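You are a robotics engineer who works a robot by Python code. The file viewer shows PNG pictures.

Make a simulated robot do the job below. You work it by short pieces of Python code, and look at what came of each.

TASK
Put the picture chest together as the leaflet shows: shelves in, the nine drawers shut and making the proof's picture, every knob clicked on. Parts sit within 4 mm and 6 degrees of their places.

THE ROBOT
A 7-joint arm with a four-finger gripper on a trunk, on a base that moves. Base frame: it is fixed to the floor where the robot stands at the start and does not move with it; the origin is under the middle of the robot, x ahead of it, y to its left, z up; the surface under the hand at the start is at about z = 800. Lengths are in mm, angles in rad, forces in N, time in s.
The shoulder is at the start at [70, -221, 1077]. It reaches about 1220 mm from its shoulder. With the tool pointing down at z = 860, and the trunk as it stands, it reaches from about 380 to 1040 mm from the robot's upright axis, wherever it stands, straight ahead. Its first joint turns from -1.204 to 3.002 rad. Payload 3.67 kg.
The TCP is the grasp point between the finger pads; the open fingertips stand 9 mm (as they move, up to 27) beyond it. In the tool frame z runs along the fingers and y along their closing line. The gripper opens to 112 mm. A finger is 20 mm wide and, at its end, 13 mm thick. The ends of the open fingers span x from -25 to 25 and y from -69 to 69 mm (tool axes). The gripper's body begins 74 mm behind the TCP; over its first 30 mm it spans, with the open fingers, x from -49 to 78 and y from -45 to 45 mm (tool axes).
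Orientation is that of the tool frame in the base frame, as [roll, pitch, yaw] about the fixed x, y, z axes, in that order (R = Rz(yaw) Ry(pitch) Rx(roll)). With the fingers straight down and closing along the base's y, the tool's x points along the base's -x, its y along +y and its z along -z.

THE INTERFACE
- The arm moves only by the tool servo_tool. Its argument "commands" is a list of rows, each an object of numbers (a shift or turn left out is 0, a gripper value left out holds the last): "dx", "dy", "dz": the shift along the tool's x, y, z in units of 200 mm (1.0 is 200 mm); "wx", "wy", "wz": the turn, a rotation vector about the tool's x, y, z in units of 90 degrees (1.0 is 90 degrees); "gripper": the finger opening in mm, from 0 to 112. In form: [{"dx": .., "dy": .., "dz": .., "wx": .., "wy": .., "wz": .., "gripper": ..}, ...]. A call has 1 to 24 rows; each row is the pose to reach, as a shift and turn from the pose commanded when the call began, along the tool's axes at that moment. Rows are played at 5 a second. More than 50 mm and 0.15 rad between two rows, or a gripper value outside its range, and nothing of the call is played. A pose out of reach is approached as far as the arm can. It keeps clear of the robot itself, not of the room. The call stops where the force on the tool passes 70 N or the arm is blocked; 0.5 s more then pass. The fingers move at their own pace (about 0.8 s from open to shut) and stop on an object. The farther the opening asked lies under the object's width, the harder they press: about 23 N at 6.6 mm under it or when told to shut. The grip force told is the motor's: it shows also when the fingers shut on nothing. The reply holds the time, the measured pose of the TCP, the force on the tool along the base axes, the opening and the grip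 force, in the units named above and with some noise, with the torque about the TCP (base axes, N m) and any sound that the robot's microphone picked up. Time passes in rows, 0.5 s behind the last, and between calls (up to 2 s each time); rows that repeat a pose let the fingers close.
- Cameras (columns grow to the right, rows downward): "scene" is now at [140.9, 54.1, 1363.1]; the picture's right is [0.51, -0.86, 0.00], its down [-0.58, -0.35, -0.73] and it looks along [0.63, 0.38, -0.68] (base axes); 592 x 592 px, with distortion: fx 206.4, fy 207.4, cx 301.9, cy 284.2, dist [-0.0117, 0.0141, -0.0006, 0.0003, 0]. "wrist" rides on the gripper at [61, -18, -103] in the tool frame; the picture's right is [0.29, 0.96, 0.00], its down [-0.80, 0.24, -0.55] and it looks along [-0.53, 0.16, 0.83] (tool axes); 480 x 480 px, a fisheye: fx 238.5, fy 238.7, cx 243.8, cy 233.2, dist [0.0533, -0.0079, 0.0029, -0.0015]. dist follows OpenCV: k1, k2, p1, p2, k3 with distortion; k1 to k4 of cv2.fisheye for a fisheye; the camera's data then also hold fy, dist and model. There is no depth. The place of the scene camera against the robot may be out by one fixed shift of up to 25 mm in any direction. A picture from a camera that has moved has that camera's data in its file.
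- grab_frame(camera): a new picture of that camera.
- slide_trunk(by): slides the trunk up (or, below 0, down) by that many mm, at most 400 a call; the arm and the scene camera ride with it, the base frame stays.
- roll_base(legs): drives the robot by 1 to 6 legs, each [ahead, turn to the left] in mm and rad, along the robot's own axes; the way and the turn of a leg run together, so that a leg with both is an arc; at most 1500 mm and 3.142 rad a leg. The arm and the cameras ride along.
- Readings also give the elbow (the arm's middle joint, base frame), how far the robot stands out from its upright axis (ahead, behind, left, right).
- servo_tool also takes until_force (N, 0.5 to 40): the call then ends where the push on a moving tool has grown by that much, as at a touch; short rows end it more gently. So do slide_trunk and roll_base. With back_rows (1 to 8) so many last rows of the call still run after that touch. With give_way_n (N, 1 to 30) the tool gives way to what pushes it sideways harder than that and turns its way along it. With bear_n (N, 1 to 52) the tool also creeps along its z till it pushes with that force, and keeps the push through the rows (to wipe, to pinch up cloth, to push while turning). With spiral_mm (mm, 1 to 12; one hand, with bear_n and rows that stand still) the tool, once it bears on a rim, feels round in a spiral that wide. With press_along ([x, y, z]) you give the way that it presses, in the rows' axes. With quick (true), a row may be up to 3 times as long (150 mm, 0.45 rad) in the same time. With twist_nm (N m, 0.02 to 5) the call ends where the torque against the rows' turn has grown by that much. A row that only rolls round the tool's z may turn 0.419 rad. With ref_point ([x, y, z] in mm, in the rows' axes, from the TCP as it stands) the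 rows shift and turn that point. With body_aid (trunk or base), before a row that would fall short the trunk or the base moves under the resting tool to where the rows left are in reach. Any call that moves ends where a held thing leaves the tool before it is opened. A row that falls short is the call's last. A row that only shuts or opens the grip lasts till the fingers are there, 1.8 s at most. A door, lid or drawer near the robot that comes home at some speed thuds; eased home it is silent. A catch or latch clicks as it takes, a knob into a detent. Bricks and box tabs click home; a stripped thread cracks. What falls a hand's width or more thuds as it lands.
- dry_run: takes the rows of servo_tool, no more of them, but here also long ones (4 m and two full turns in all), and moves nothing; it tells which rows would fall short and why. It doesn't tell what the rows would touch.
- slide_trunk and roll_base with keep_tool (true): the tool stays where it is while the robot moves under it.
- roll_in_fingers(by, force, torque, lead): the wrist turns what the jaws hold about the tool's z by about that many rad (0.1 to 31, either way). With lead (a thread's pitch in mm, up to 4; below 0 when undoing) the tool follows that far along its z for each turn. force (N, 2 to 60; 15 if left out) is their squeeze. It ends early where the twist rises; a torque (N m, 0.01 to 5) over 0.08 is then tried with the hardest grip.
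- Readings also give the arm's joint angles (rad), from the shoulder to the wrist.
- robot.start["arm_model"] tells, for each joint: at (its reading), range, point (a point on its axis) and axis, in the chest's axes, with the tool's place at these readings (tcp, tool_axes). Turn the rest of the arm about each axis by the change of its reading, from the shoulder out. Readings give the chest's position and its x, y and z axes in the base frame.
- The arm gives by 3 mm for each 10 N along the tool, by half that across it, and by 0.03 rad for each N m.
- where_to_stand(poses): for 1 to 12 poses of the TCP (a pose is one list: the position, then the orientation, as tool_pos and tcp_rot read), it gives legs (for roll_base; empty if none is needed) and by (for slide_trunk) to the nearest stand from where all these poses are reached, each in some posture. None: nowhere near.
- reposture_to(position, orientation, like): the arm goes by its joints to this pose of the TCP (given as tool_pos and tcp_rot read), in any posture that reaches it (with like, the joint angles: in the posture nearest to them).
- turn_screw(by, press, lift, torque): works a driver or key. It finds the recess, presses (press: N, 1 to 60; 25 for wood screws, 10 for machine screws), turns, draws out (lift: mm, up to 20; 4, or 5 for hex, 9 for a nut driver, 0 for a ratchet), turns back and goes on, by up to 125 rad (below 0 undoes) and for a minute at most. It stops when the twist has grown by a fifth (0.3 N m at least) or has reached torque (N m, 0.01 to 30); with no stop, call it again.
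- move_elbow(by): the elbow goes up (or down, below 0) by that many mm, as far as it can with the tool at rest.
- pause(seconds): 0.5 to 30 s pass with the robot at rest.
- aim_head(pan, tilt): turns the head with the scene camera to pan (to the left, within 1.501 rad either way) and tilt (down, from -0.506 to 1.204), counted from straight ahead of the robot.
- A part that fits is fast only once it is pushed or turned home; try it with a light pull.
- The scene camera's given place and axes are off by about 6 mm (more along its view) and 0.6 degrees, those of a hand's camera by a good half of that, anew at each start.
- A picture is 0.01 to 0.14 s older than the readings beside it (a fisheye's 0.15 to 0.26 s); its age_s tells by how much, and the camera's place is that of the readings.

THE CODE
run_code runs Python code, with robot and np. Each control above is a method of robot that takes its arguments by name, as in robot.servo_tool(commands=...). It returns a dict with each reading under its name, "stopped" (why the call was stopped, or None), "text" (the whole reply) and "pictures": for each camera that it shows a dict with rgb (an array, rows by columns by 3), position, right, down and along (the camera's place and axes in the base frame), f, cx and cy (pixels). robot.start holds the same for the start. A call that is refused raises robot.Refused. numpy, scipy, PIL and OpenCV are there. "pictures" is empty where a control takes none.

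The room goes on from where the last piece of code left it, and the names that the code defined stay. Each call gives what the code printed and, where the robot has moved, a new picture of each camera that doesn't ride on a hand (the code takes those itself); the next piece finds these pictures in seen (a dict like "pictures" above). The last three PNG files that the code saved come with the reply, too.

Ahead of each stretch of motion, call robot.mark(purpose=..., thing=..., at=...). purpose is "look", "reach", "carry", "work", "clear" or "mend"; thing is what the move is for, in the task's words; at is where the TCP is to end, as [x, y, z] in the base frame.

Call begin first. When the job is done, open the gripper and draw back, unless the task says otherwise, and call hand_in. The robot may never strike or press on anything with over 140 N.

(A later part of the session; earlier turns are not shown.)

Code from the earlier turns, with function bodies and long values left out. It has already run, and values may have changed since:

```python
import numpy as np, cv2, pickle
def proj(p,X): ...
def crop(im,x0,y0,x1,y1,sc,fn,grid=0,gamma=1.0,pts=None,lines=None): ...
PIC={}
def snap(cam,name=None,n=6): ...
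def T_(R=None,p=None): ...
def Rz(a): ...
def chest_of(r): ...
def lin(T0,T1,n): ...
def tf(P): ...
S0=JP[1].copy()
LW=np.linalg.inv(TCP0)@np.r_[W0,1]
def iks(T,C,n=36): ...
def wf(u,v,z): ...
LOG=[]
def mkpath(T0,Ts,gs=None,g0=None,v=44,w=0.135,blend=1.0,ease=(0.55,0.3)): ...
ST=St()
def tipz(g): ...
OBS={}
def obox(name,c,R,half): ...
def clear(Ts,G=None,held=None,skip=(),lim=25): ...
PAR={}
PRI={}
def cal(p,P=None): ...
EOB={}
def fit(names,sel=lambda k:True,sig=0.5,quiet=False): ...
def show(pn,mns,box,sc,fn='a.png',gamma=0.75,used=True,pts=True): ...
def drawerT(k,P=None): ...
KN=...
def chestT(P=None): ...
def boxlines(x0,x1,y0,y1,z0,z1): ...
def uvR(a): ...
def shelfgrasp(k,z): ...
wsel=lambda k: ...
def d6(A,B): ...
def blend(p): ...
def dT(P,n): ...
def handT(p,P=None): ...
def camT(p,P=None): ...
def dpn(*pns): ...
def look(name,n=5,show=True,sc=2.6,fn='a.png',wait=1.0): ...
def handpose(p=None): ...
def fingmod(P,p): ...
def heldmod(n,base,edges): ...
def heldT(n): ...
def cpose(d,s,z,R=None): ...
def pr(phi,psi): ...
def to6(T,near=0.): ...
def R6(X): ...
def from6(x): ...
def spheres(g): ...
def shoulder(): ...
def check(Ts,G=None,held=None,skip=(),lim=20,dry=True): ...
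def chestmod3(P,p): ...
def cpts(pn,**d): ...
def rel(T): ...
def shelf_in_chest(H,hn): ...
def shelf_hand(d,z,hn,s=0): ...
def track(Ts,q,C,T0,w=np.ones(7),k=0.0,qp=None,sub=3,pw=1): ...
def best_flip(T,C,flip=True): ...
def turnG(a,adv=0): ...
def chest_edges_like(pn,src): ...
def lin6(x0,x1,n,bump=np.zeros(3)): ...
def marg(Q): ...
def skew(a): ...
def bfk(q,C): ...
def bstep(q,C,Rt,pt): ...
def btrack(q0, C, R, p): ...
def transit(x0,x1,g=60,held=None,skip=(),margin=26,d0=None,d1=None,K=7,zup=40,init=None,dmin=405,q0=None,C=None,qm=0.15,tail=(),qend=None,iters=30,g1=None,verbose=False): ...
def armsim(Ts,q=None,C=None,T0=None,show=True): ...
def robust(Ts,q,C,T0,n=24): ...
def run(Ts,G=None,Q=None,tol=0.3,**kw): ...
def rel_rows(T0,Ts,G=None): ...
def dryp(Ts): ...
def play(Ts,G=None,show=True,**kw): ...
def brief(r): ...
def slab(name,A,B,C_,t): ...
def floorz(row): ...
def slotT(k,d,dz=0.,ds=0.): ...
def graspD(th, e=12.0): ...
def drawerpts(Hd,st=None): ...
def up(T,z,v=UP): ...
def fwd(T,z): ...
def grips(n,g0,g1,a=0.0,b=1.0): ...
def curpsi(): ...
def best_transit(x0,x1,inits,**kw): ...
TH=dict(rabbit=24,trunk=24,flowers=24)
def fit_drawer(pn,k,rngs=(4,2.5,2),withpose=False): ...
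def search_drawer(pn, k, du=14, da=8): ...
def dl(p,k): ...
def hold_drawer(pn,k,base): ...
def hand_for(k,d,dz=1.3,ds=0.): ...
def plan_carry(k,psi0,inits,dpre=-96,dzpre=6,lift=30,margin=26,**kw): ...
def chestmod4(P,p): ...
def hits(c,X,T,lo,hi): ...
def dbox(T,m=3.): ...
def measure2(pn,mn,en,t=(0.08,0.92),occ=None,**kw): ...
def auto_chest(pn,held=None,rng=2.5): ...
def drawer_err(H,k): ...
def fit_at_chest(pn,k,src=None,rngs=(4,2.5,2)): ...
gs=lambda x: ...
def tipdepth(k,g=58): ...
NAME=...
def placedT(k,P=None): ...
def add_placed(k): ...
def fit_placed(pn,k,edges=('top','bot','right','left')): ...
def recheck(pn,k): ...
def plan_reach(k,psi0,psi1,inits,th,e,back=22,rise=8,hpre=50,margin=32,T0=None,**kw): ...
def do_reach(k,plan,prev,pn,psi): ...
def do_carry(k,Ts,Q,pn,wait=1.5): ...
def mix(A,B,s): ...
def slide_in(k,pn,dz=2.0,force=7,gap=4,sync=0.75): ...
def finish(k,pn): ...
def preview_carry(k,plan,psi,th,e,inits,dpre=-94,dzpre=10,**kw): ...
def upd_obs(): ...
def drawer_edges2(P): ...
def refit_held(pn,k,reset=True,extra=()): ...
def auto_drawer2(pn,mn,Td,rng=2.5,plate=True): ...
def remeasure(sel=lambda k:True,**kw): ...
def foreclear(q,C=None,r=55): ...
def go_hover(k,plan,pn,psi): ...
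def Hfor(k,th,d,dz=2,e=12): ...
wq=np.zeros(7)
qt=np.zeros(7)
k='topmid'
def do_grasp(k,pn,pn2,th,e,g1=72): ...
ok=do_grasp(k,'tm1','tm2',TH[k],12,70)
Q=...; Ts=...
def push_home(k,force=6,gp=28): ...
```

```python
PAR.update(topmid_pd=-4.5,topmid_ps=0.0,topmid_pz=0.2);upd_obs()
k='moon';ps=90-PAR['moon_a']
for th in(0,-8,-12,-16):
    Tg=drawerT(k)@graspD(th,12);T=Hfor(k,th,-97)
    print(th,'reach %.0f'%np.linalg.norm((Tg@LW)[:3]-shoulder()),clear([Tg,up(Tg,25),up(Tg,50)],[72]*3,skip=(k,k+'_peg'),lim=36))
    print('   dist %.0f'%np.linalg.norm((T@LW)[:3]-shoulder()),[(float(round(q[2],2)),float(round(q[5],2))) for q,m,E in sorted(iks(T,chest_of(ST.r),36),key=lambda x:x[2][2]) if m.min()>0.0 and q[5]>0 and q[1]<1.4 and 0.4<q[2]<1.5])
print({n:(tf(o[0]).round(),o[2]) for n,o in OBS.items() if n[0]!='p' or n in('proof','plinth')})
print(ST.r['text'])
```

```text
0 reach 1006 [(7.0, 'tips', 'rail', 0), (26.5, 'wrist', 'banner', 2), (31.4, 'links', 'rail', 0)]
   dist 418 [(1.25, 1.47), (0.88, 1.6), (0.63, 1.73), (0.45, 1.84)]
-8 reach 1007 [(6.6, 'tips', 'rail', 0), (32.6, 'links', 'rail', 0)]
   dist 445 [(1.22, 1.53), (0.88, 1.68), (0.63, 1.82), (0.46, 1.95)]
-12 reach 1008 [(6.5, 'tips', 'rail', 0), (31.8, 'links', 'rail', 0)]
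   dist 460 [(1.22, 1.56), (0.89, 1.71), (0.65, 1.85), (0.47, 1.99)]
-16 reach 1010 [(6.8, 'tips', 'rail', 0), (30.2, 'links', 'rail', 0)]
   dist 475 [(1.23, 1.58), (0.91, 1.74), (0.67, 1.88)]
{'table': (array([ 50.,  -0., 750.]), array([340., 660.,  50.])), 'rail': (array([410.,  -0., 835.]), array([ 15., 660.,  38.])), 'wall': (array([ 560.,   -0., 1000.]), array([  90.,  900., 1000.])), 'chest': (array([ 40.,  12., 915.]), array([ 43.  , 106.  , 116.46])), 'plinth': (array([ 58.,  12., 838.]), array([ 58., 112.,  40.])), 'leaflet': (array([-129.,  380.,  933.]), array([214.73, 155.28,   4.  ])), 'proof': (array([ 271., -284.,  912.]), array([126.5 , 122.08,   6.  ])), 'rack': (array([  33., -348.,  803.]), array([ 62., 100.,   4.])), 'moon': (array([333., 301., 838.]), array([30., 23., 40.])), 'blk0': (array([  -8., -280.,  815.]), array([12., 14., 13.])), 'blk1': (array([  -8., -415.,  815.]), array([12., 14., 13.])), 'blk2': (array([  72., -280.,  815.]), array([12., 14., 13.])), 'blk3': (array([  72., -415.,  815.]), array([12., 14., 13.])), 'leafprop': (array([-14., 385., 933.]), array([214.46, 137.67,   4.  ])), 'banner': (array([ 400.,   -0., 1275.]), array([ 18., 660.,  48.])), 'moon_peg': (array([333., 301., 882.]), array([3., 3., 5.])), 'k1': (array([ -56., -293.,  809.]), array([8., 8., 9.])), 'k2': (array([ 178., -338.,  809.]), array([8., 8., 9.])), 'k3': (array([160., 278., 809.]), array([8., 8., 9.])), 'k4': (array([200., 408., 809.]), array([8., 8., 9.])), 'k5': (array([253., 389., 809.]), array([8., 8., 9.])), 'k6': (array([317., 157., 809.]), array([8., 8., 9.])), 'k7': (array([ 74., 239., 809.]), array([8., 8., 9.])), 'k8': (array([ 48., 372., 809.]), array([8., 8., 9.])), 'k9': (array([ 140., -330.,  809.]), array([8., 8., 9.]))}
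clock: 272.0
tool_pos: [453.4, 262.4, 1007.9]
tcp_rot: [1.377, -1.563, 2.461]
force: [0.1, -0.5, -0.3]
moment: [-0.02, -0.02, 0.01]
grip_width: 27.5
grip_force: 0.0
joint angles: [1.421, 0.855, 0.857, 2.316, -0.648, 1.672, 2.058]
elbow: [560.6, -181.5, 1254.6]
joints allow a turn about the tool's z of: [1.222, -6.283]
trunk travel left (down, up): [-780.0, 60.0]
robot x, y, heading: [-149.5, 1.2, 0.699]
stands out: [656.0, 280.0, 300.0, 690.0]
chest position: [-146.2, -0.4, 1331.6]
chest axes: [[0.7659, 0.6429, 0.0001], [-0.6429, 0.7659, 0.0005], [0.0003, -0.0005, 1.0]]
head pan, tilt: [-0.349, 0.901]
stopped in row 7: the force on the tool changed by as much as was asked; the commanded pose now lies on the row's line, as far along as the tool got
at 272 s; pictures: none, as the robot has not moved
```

```python
C=chest_of(ST.r);bx=np.r_[ST.r['robot x, y, heading'][:2],0]
def turned(a,dz=0): return T_(None,[0,0,dz])@T_(Rz(a),bx-Rz(a)@bx)@C
for a,dzt in((0,0),(0.12,0),(0.16,0),(0.2,0),(0.2,30),(0.25,45)):
    C2=turned(a,dzt);sh=(C2@np.r_[S0,1])[:3];D=lambda T:np.linalg.norm((T@LW)[:3]-sh)
    print(a,dzt,'sh',tf(sh).round(),'moon %.0f'%D(drawerT(k)@graspD(-8,12)),'cell',[round(D(Hfor(k,th,-97))) for th in(0,-8)],'knobs',[round(np.linalg.norm(wf(PAR[n+'_u'],PAR[n+'_v'],1052)-sh)) for n in('k4','k5','k6','k2')],'pegs',[round(D(Hfor(j,0,-40,0,12))) for j in('sun','topmid','moon')])
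print(KN)
```

```text
0 0 sh [-590.  -31. 1332.] moon 1007 cell [418, 445] knobs [946, 982, 967, 873] pegs [467, 458, 457]
0.12 0 sh [-563.  -21. 1332.] moon 979 cell [403, 431] knobs [919, 955, 941, 854] pegs [447, 440, 440]
0.16 0 sh [-555.  -17. 1332.] moon 970 cell [398, 427] knobs [910, 946, 932, 848] pegs [441, 434, 435]
0.2 0 sh [-547.  -12. 1332.] moon 961 cell [394, 423] knobs [901, 937, 923, 842] pegs [435, 428, 430]
0.2 30 sh [-547.  -12. 1362.] moon 968 cell [419, 448] knobs [911, 947, 933, 853] pegs [458, 452, 453]
0.25 45 sh [-537.   -6. 1377.] moon 961 cell [428, 457] knobs [905, 941, 928, 852] pegs [463, 457, 460]
{'k1': (-56, -300), 'k2': (178, -338), 'k3': (160, 278), 'k4': (200, 408), 'k5': (253, 389), 'k6': (317, 157), 'k7': (74, 239), 'k8': (48, 372), 'k9': (140, -330)}
at 272 s; pictures: none, as the robot has not moved
```

```python
To=up(up(ST.cmd,-26,chestT()[:3,0]),4)
robot.mark(purpose='clear',thing=NAME['topmid'],at=To[:3,3].tolist());play(lin(ST.cmd,To,2),show=False)
robot.mark(purpose='reach',thing=NAME[k],at=To[:3,3].tolist())
r=robot.roll_base(legs=[[0,0.13]],keep_tool=True);ST.r=r;LOG.append(r);brief(r);print(r['robot x, y, heading'],tf(r['elbow']),r['stopped'])
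ST.cmd=handpose();print(d6(To,ST.cmd),tf(shoulder()))
TH[k]=-8
wq=np.zeros(7);wq[2]=100;qt=np.zeros(7);qt[2]=1.3
plan=plan_reach(k,np.pi,np.radians(ps),[[-20,0,120],[0,-40,160]],TH[k],12,margin=36,back=0,rise=0,hpre=40,qend=(qt,wq))
Tg=drawerT(k)@graspD(TH[k],12)
print('grasp',foreclear(armsim([up(Tg,25),Tg],plan[3][-1],T0=plan[1][-1])[-1]))
qt[2]=0.85
preview_carry(k,plan,np.radians(ps),TH[k],12,[[-20,0,150],[0,-40,200]],dpre=-97,dzpre=2,qend=(qt,wq))
```

```text
t 275.1 uvz [ -57.29    8.48 1011.9 ] F [-0.08  0.06 -0.9 ] M [0. 0. 0.] g 27.5 0.1 q [1.407, 1.002, 0.796, 2.409, -0.714, 1.763, 2.056]
[-148.5, -0.7, 0.822] [-214.98 -403.38 1258.2 ] None
[ 0.42 -2.99  1.13  3.06  1.04 -5.03] [-562.27  -20.46 1331.57]
 cost 7253
19 [(17.4, 'tips', 'pp_topmid', 0)]
 sim margins [1.44 0.48 1.02 0.05 1.51 0.18 0.67] end [1.38 0.08 1.55 0.66 1.35 1.45 1.97] elbow [ -54.   44. 1233.] forearm (65, 'banner') maxdq 0.23 smin 0.34 q2max 1.00
 robust (np.float64(0.07), array([1.4 , 0.4 , 0.97, 0.01, 1.47, 0.16, 0.66]))
  every row is in reach
 grasp clearance [(2.0, 'tips', 'rail', 0)]
 path [[-36.0, 62.0, 1095.0], [86.0, 130.0, 1115.0], [184.0, 185.0, 1072.0], [273.0, 251.0, 1005.0], [333.0, 303.0, 929.0]]
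 sim margins [1.59 0.45 1.02 0.56 1.51 0.55 1.03] end [1.34 0.05 1.54 0.59 1.34 1.41 1.94] elbow [ -61.   60. 1213.] forearm (65, 'banner') maxdq 0.05 smin 0.30 q2max 0.08
grasp [(91, 'banner')]
 cost 11050
 carry 23
 sim margins [1.29 0.47 1.02 0.05 1.51 0.22 0.72] end [ 1.3   1.14  0.74  2.4  -1.03  1.78  2.08] elbow [-277. -447. 1241.] forearm (69, 'banner') maxdq 0.22 smin 0.33 q2max 1.16
at 275 s; pictures: scene
```

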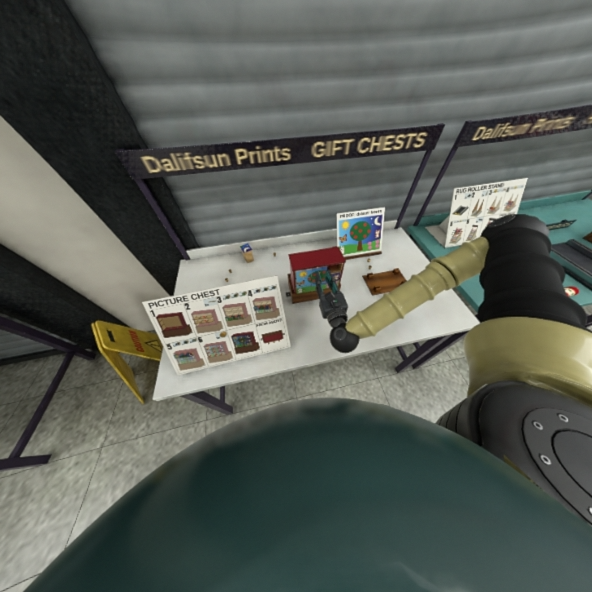

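```python
p=look('n0',wait=0,show=False)
for rg in(4,2.5):
    auto_chest('n0');remeasure(lambda x:x[0]=='n0',rng=rg);fit(dpn('n0'),lambda x:x[0]=='n0',quiet=rg>3)
def uvline(c,a,b,n=40): return proj(c,np.array([wf(*x) for x in np.linspace(a,b,n)]))
c=cal(PIC['b1']);crop(PIC['b1']['rgb'],280,0,480,300,4,'a.png',10,0.8,None,[uvline(c,(395,-200,800),(395,100,800)),uvline(c,(395,-200,873),(395,100,873))])
c=cal(PIC['n0']);crop(PIC['n0']['rgb'],0,0,480,300,3,'b.png',10,0.8,None,[uvline(c,(382,-600,1227),(382,600,1227)),uvline(c,(395,-600,873),(395,600,873)),uvline(c,(395,-600,800),(395,600,800))])
s=snap('scene','sc9');crop(s['rgb'],100,100,460,300,4,'c.png',10,0.8,None,[uvline(s,(382,-600,1227),(382,600,1227)),uvline(s,(382,-600,1323),(382,600,1323)),uvline(s,(395,-600,873),(395,600,873))])
```

```text
n0 hand [ -57.67    8.24 1011.67] hand-cmd [0. 0. 0. 0. 0. 0.] F [-0.1, 0.0, -0.9] g 27.5
n0rx=1.10(1.16) n0ry=-0.11(1.18) n0rz=-1.69(1.02) n0tx=-1.34(0.12) n0ty=-1.84(0.18) n0tz=0.66(0.17) | rms 0.13
at 275 s; pictures: a.png, b.png, c.png
```

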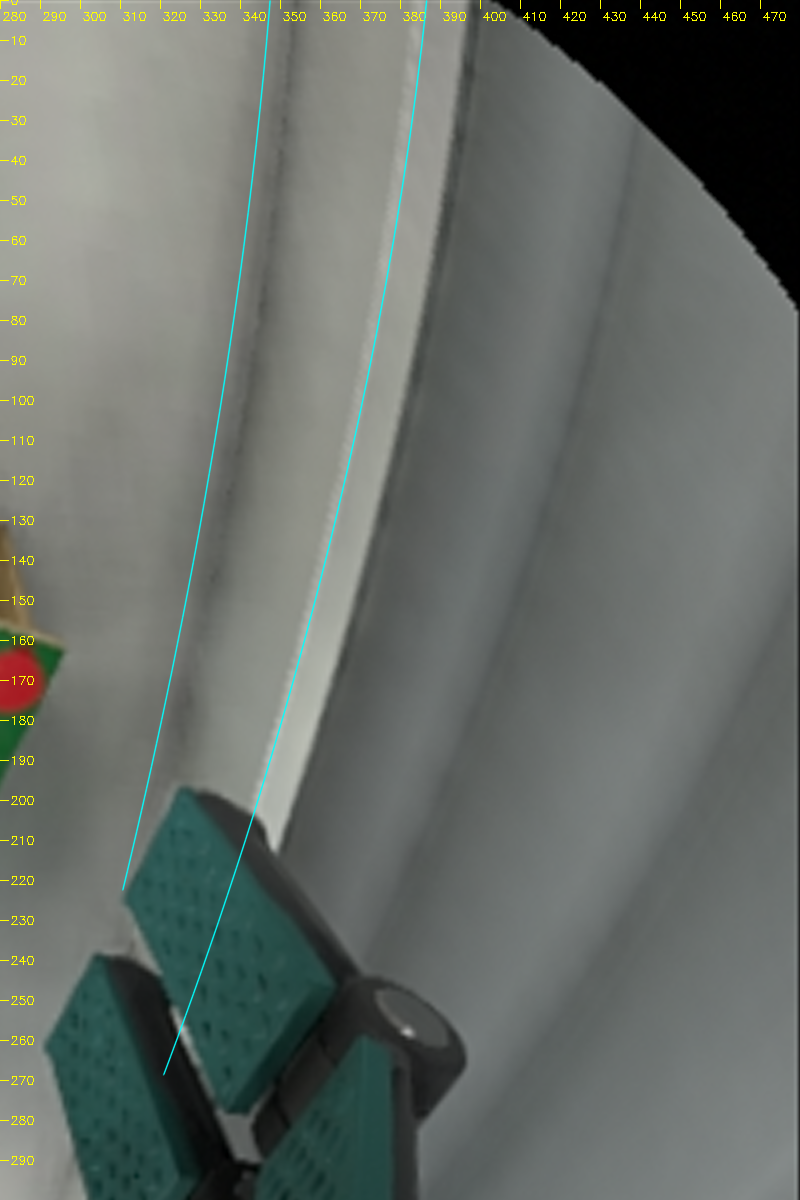

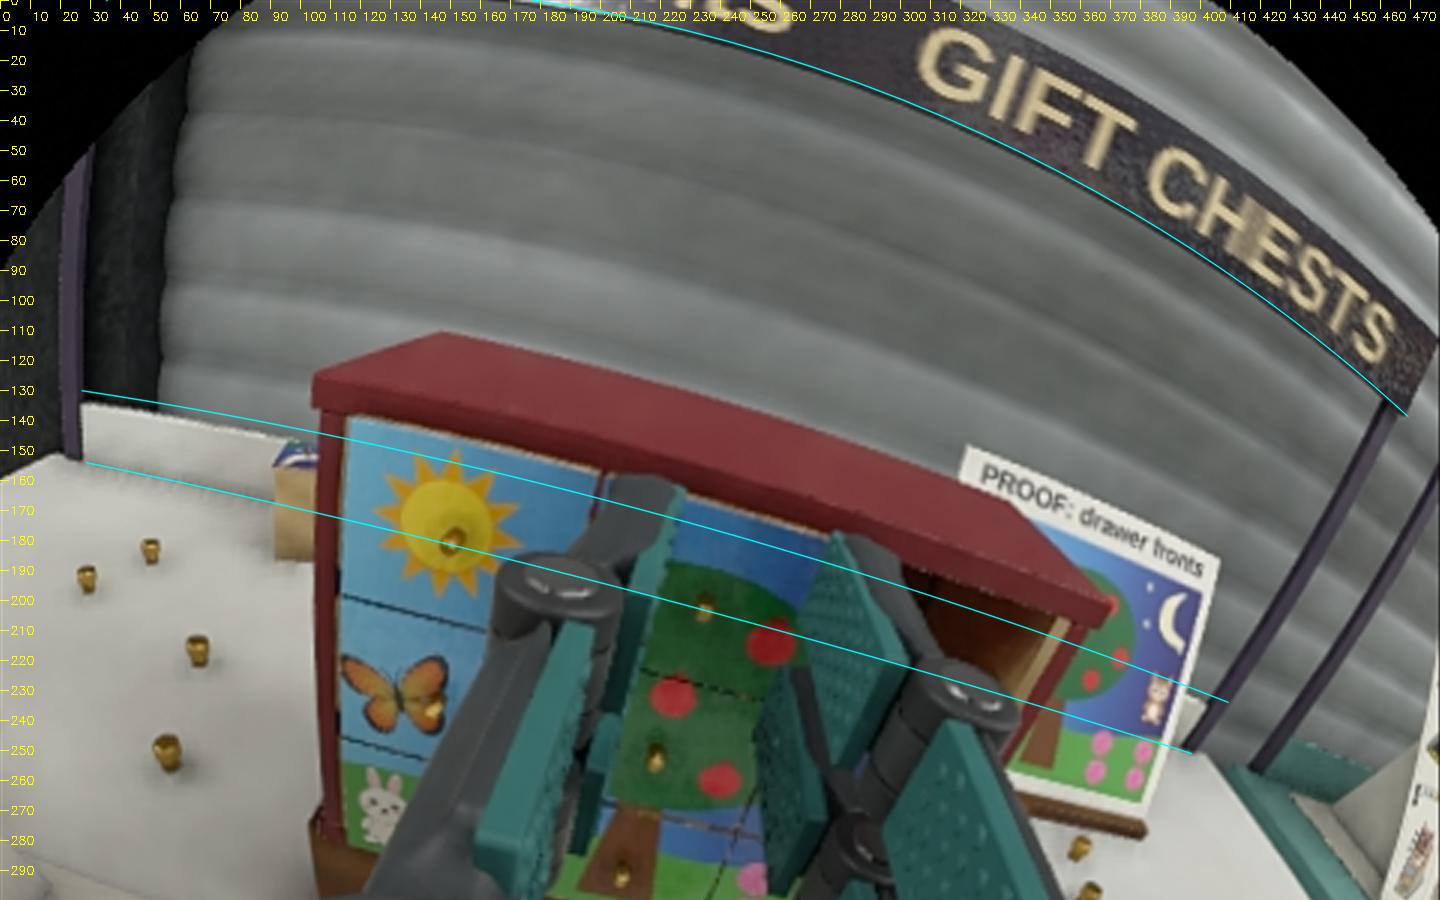

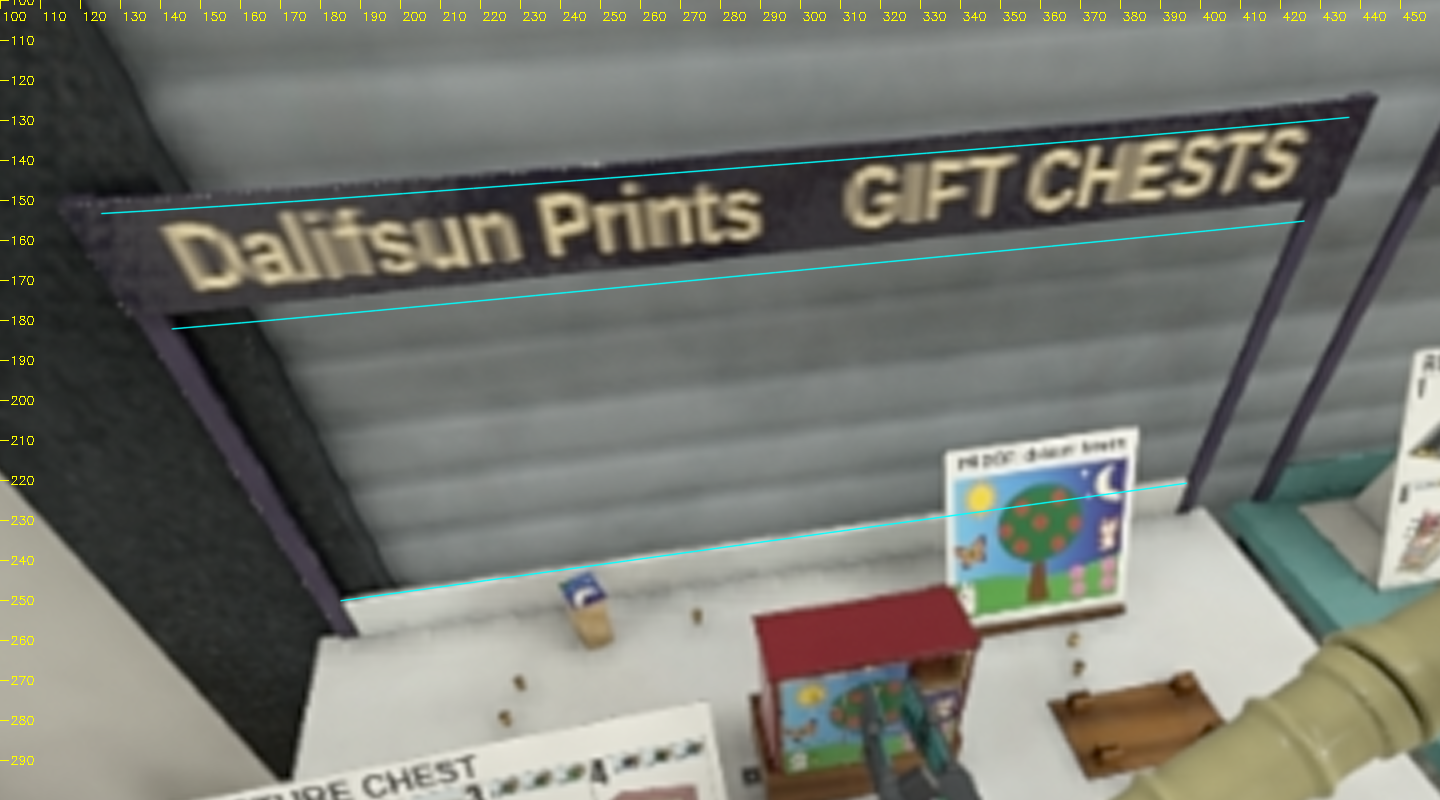

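```python
o=OBS['rail'];obox('rail',wf(413,0,831),o[1],[15,660,32])
Tc,Ts,G,Q=plan;G=grips(len(Ts),ST.g,76,0.3,0.85);plan=(Tc,Ts,G,Q);print(clear(Ts,G,lim=32),clear([Tg],[72],skip=(k,k+'_peg'),lim=30))
go_hover(k,plan,'mo1',np.radians(ps))
```

```text
[(17.4, 'tips', 'pp_topmid', 0), (24.7, 'tips', 'chest', 1), (25.6, 'tips', 'pf_topmid', 1), (26.2, 'body', 'leaflet', 4), (26.5, 'tips', 'pf_sun', 0), (26.6, 'tips', 'pp_sun', 0), (29.1, 'tips', 'moon', 18), (30.1, 'body', 'leafprop', 4)] [(13.1, 'tips', 'rail', 0)]
t 279.4 uvz [333.26 301.46 930.4 ] F [-1.2  -0.04 -0.4 ] M [0.04 0.02 0.03] g 75.5 0.1 q [1.384, 0.077, 1.538, 0.656, 1.363, 1.449, 1.972]
mo1 hand [333.04 301.96 930.32] hand-cmd [ 0.16 -0.63  1.58 -0.79  0.22 -4.17] F [0.0, -0.5, -0.4] g 75.5
search moon (np.float64(0.0), np.float64(-1.5), np.float64(0.0))
moon_u=333.34(0.09) moon_v=300.34(0.11) moon_a=-160.14(0.32) | rms 0.13
  shift [-0.07  0.71 -0.03]
at 280 s; pictures: scene, a.png
```

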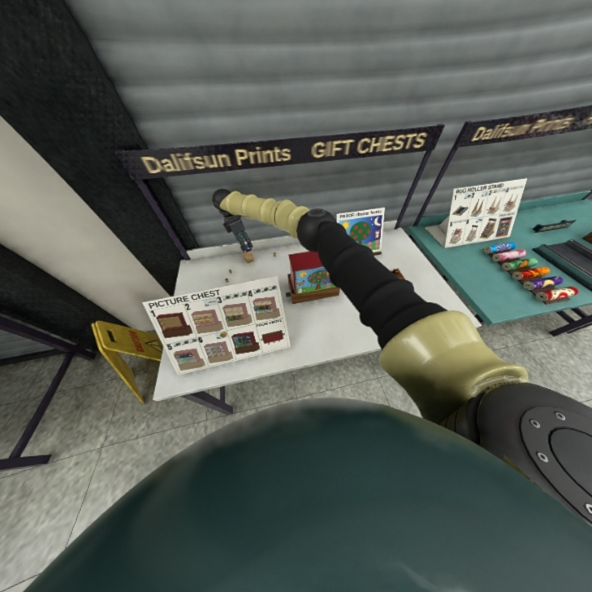

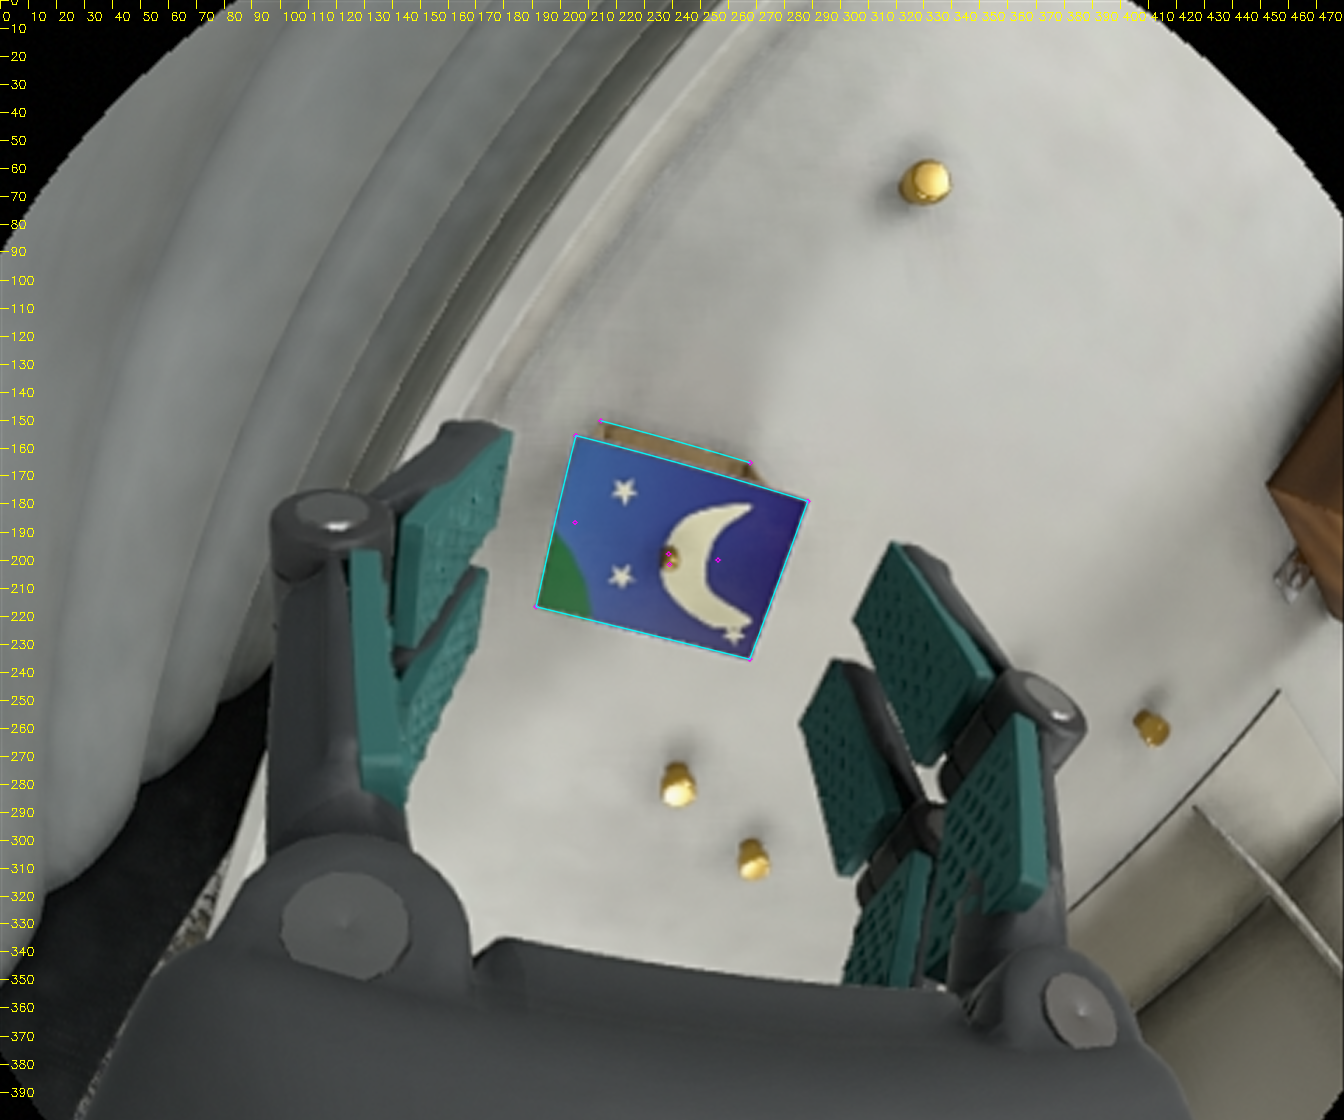

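```python
ok=do_grasp(k,'mo1','mo2',TH[k],12,70);print(ok)
if ok:
    qt[2]=0.85
    Ts,Q=plan_carry(k,ST.psi,[[-20,0,150],[0,-40,200]],dpre=-97,dzpre=2,margin=36,qend=(qt,wq))
```

```text
t 282.1 uvz [333.38 303.18 887.9 ] F [0.05 0.22 0.4 ] M [-0.02 -0.04  0.  ] g 58.3 22.7 q [1.344, 0.042, 1.525, 0.579, 1.36, 1.403, 1.937]
mo2 hand [333.25 302.55 888.64] hand-cmd [ 0.44  0.75 -0.1  -0.32  3.11 -2.01] F [-0.1, 0.2, 0.4] g 58.3
h_moonrx=5.32(3.10) h_moonry=8.23(4.55) h_moonrz=-5.51(4.58) h_moontx=0.00(0.09) h_moonty=-0.32(0.20) h_moontz=0.30(0.25) | rms 0.10
h_moonrx=3.43(1.98) h_moonry=10.04(5.27) h_moonrz=-4.05(3.54) h_moontx=-0.01(0.09) h_moonty=-0.14(0.09) h_moontz=0.48(0.22) | rms 0.12
    ('mo2', 'h_moon', 'eTL') 2 [0.61 0.42]
    ('mo2', 'h_moon', 'eTR') 4 mean -0.46 sd 0.05
    ('mo2', 'h_moon', 'right') 37 mean 0.03 sd 0.42
    ('mo2', 'h_moon', 'top_p') 38 mean -0.01 sd 0.51
True
 cost 11707
25 [(-2.6, 'held', 'chest', 20), (-0.8, 'held', 'pf_topmid', 20), (15.3, 'held', 'pf_owl', 21), (15.7, 'held', 'pf_mid', 21), (21.3, 'held', 'pp_topmid', 20)]
 sim margins [1.28 0.45 1.04 0.05 1.5  0.2  0.71] end [ 1.31  1.13  0.73  2.4  -1.02  1.8   2.08] elbow [-272. -444. 1243.] forearm (72, 'banner') maxdq 0.21 smin 0.30 q2max 1.16
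 robust (np.float64(0.03), array([1.24, 0.4 , 1.03, 0.01, 1.49, 0.16, 0.69]))
  every row is in reach
 path [[325.0, 290.0, 955.0], [276.0, 219.0, 1076.0], [215.0, 146.0, 1165.0], [129.0, 69.0, 1215.0], [3.0, -4.0, 1163.0], [-89.0, -42.0, 1036.0]]
at 282 s; pictures: scene, a.png
```

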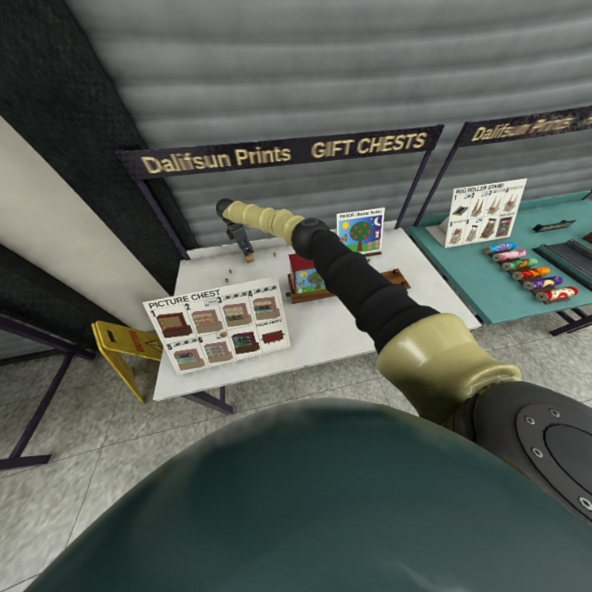

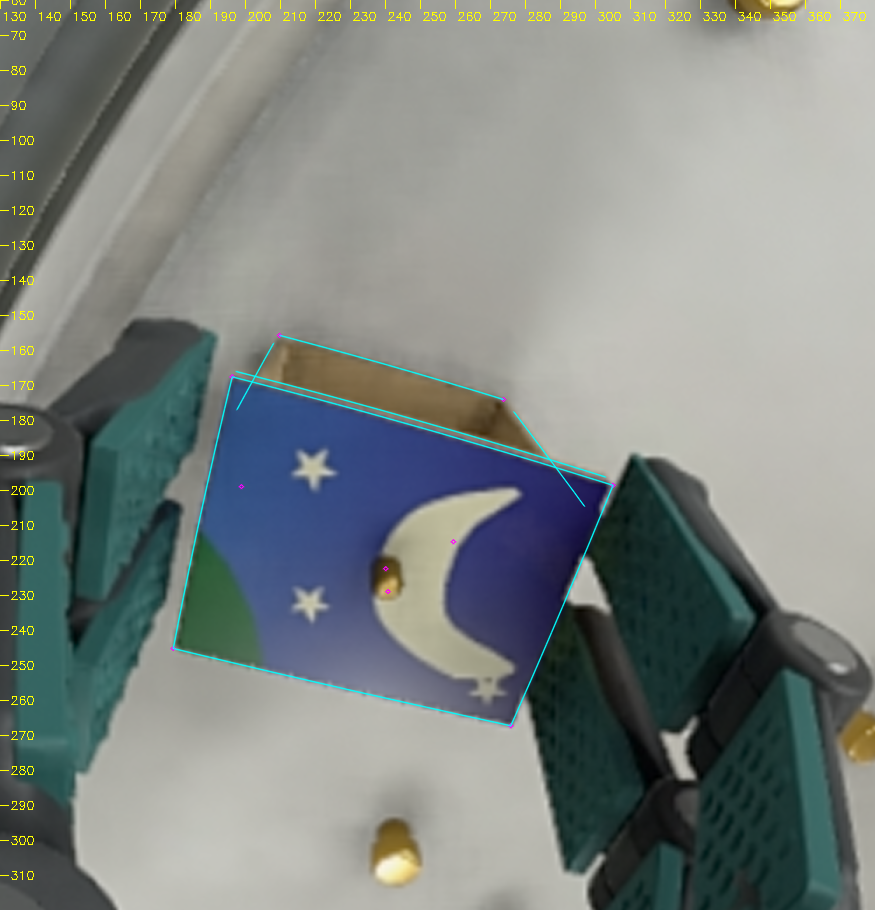

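```python
p=look('mo2',wait=0.5,show=False);refit_held('mo2',k);show('mo2',['h_'+k],(130,60,380,320),3.5,'a.png',pts=False)
Ts,Q=plan_carry(k,ST.psi,[[-80,40,100],[-120,0,120],[-60,-120,100]],dpre=-100,dzpre=2,margin=36,K=9)
```

```text
mo2 hand [333.27 302.54 888.64] hand-cmd [ 0.46  0.74 -0.1  -0.09  3.14 -1.89] F [-0.3, -0.3, 0.8] g 58.3
h_moonrx=9.78(2.11) h_moonry=9.06(11.30) h_moonrz=-7.76(5.15) h_moontx=-1.13(0.69) h_moonty=-0.64(0.13) h_moontz=-0.04(0.33) | rms 0.24
    ('mo2', 'h_moon', 'top') 39 mean -0.59 sd 0.19
    ('mo2', 'h_moon', 'top_p') 39 mean 0.90 sd 0.75
 cost 8814
22 [(21.4, 'held', 'pf_topmid', 18)]
 sim margins [1.4  0.45 1.04 0.05 1.5  0.14 0.56] end [ 1.31  1.13  0.73  2.41 -1.02  1.8   2.08] elbow [-275. -446. 1244.] forearm (74, 'banner') maxdq 0.26 smin 0.30 q2max 1.13
 robust (np.float64(0.03), array([1.38, 0.4 , 1.03, 0.01, 1.5 , 0.08, 0.54]))
  every row is in reach
 path [[314.0, 284.0, 950.0], [229.0, 206.0, 1044.0], [132.0, 130.0, 1104.0], [16.0, 56.0, 1115.0], [-117.0, -21.0, 1066.0]]
at 283 s; pictures: scene, a.png
```

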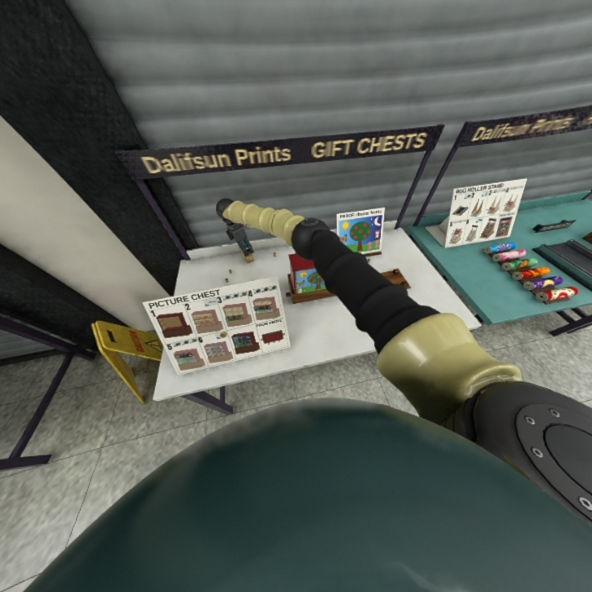

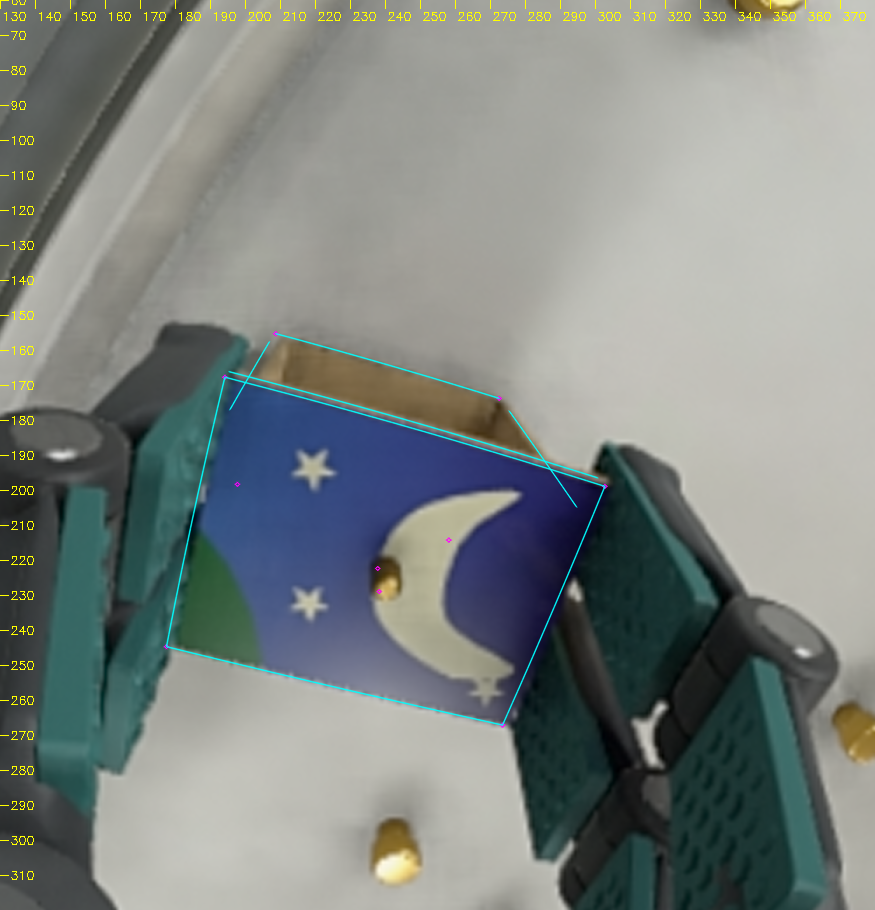

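```python
for x,v in zip(dpn('h_moon'),(4,8,-4,0,-0.25,0.4)):PAR[x]=v
print(dpn('h_moon'));PRI['h_moontx']=(0,0.3)
for x in [x for x in EOB if x[:2]==('mo2','h_moon') and x[2] not in('top_b','bot')]:del EOB[x]
Ts,Q=plan_carry(k,ST.psi,[[-80,40,100],[-120,0,120]],dpre=-100,dzpre=2,margin=36,K=9)
cl=clear(Ts[2:-1],[58]*len(Ts),drawerpts(heldT('h_moon')),lim=17)
if not cl: do_carry(k,Ts,Q,'mo3')
```

```text
['h_moonrx', 'h_moonry', 'h_moonrz', 'h_moontx', 'h_moonty', 'h_moontz']
 cost 8793
22 [(20.8, 'held', 'pf_topmid', 18)]
 sim margins [1.41 0.45 1.04 0.05 1.5  0.14 0.56] end [ 1.3   1.13  0.73  2.41 -1.03  1.8   2.08] elbow [-274. -445. 1242.] forearm (74, 'banner') maxdq 0.26 smin 0.30 q2max 1.13
 robust (np.float64(0.03), array([1.39, 0.4 , 1.03, 0.01, 1.5 , 0.08, 0.54]))
  every row is in reach
 path [[315.0, 284.0, 950.0], [233.0, 208.0, 1044.0], [137.0, 134.0, 1103.0], [18.0, 61.0, 1115.0], [-114.0, -17.0, 1069.0]]
t 287.5 uvz [-109.45  -49.61 1000.5 ] F [-0.13 -0.15 -1.  ] M [-0.01  0.06  0.03] g 58.3 21.9 q [1.272, 1.141, 0.773, 2.405, -1.028, 1.784, 2.068]
mo3 hand [-109.72  -49.21 1000.57] hand-cmd [ 0.55 -0.22 -3.24  0.44 -0.09 -0.25] F [-0.2, 0.4, -0.5] g 58.3
mo3rx=0.17(0.98) mo3ry=-0.69(1.04) mo3rz=1.06(0.79) mo3tx=0.54(0.15) mo3ty=-0.25(0.17) mo3tz=0.77(0.21) h_moonrx=10.38(3.62) h_moonry=4.08(5.97) h_moonrz=-6.45(4.77) h_moontx=-0.04(0.27) h_moonty=-0.55(0.31) h_moontz=-0.06(0.45) | rms 0.18
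    ('mo3', 'p_flowers', 'left') 8 mean -0.33 sd 0.69
    ('mo3', 'p_flowers', 'right') 7 mean 0.59 sd 0.87
    ('mo3', 'p_topmid', 'left') 26 mean -0.64 sd 0.75
    ('mo3', 'chest', 'outR') 3 mean 0.64 sd 0.71
    ('mo3', 'chest', 'topF') 40 mean 0.85 sd 0.16
   bBL [-20.25  -0.17  -0.35]   bBR [-20.46  -0.17  -0.56]  front [-98.3    0.05  -0.91] rot [ 3.89 -5.81 -3.86]
  fitted hand - cmd [ 1.25  0.03 -2.6   1.47  0.6   0.06]
at 289 s; pictures: scene, a.png
```

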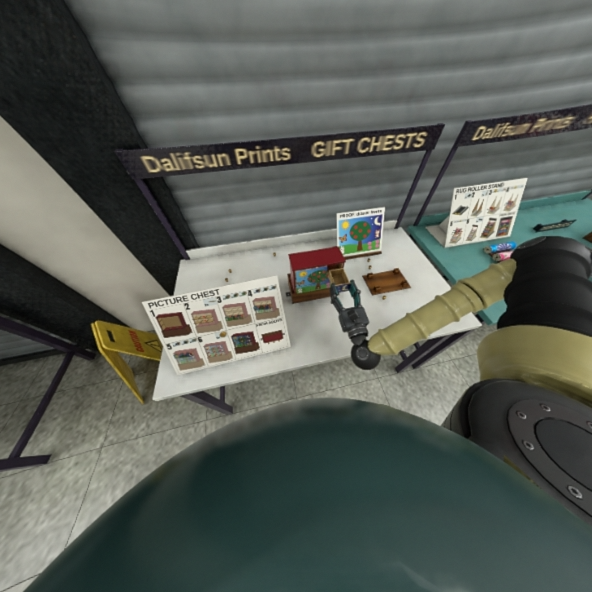

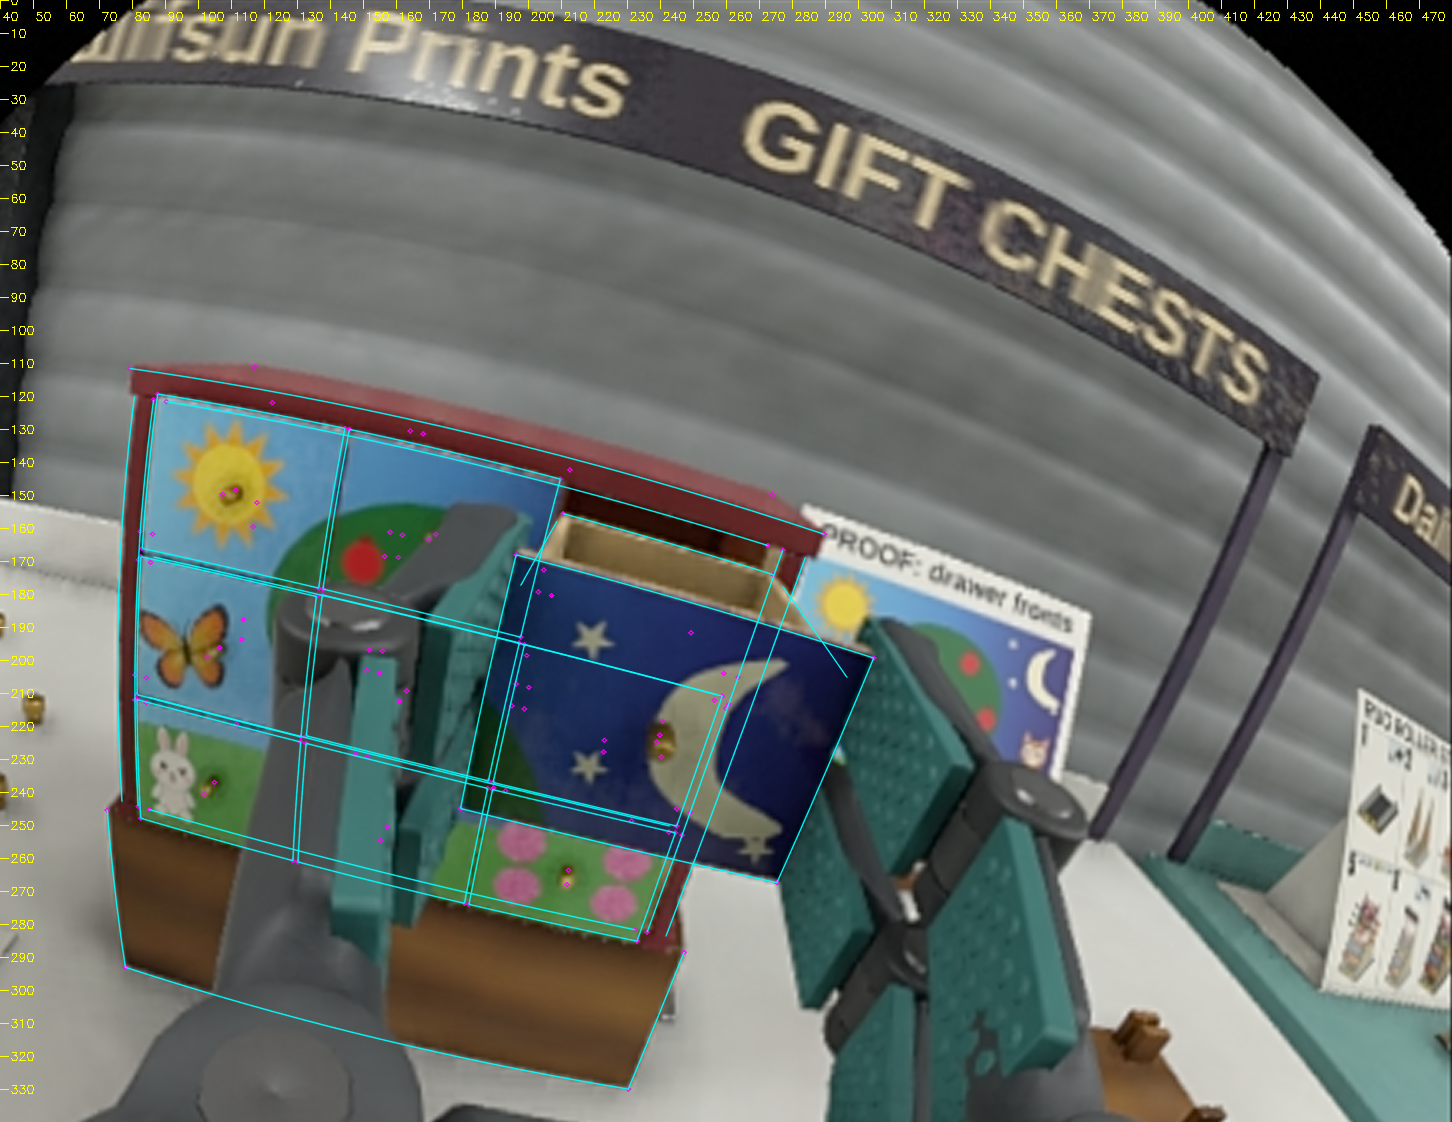

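```python
if slide_in(k,'mo3',dz=1.7,sync=0.72): finish(k,'mo4')
```

```text
t 292.4 uvz [ -34.93  -48.19 1005.3 ] F [-1.38  1.79 -0.3 ] M [0.04 0.02 0.06] g 58.3 22.5 q [1.349, 1.136, 0.834, 2.314, -0.906, 1.649, 2.114]
   bBL [53.44  0.29  2.41]   bBR [53.71  0.29  2.48]  front [-24.21  -0.06   2.58] rot [-1.37  1.77  4.78]
[(4.0, 'tips', 'pf_topmid', 4), (5.5, 'tips', 'pf_owl', 4), (5.8, 'tips', 'pf_mid', 0), (9.4, 'tips', 'pp_topmid', 0)]
t 296.2 uvz [ -34.    -49.73 1007.3 ] F [-2.37 -0.51 -1.1 ] M [ 0.03  0.03 -0.06] g 27.5 0.0 q [1.356, 1.14, 0.831, 2.32, -0.901, 1.648, 2.114]
    stopped in row 7 : the force on the tool changed by as much as was asked; the commanded pose now lies on the row's line, as far along as the tool got
  leading tip at [ -5.56 -61.42 985.84]
mo4 hand [ -34.76  -49.84 1007.31] hand-cmd [ 0.  0.  0. -0. -0.  0.] F [-1.5, -1.9, -1.1] g 27.5
mo4rx=0.03(1.15) mo4ry=-0.31(1.10) mo4rz=0.52(1.01) mo4tx=-1.12(0.14) mo4ty=-0.08(0.17) mo4tz=-0.09(0.22) moon_pd=-7.83(0.51) moon_ps=0.00(1.00) moon_pz=0.41(0.23) | rms 0.13
at 296 s; pictures: scene, a.png
```

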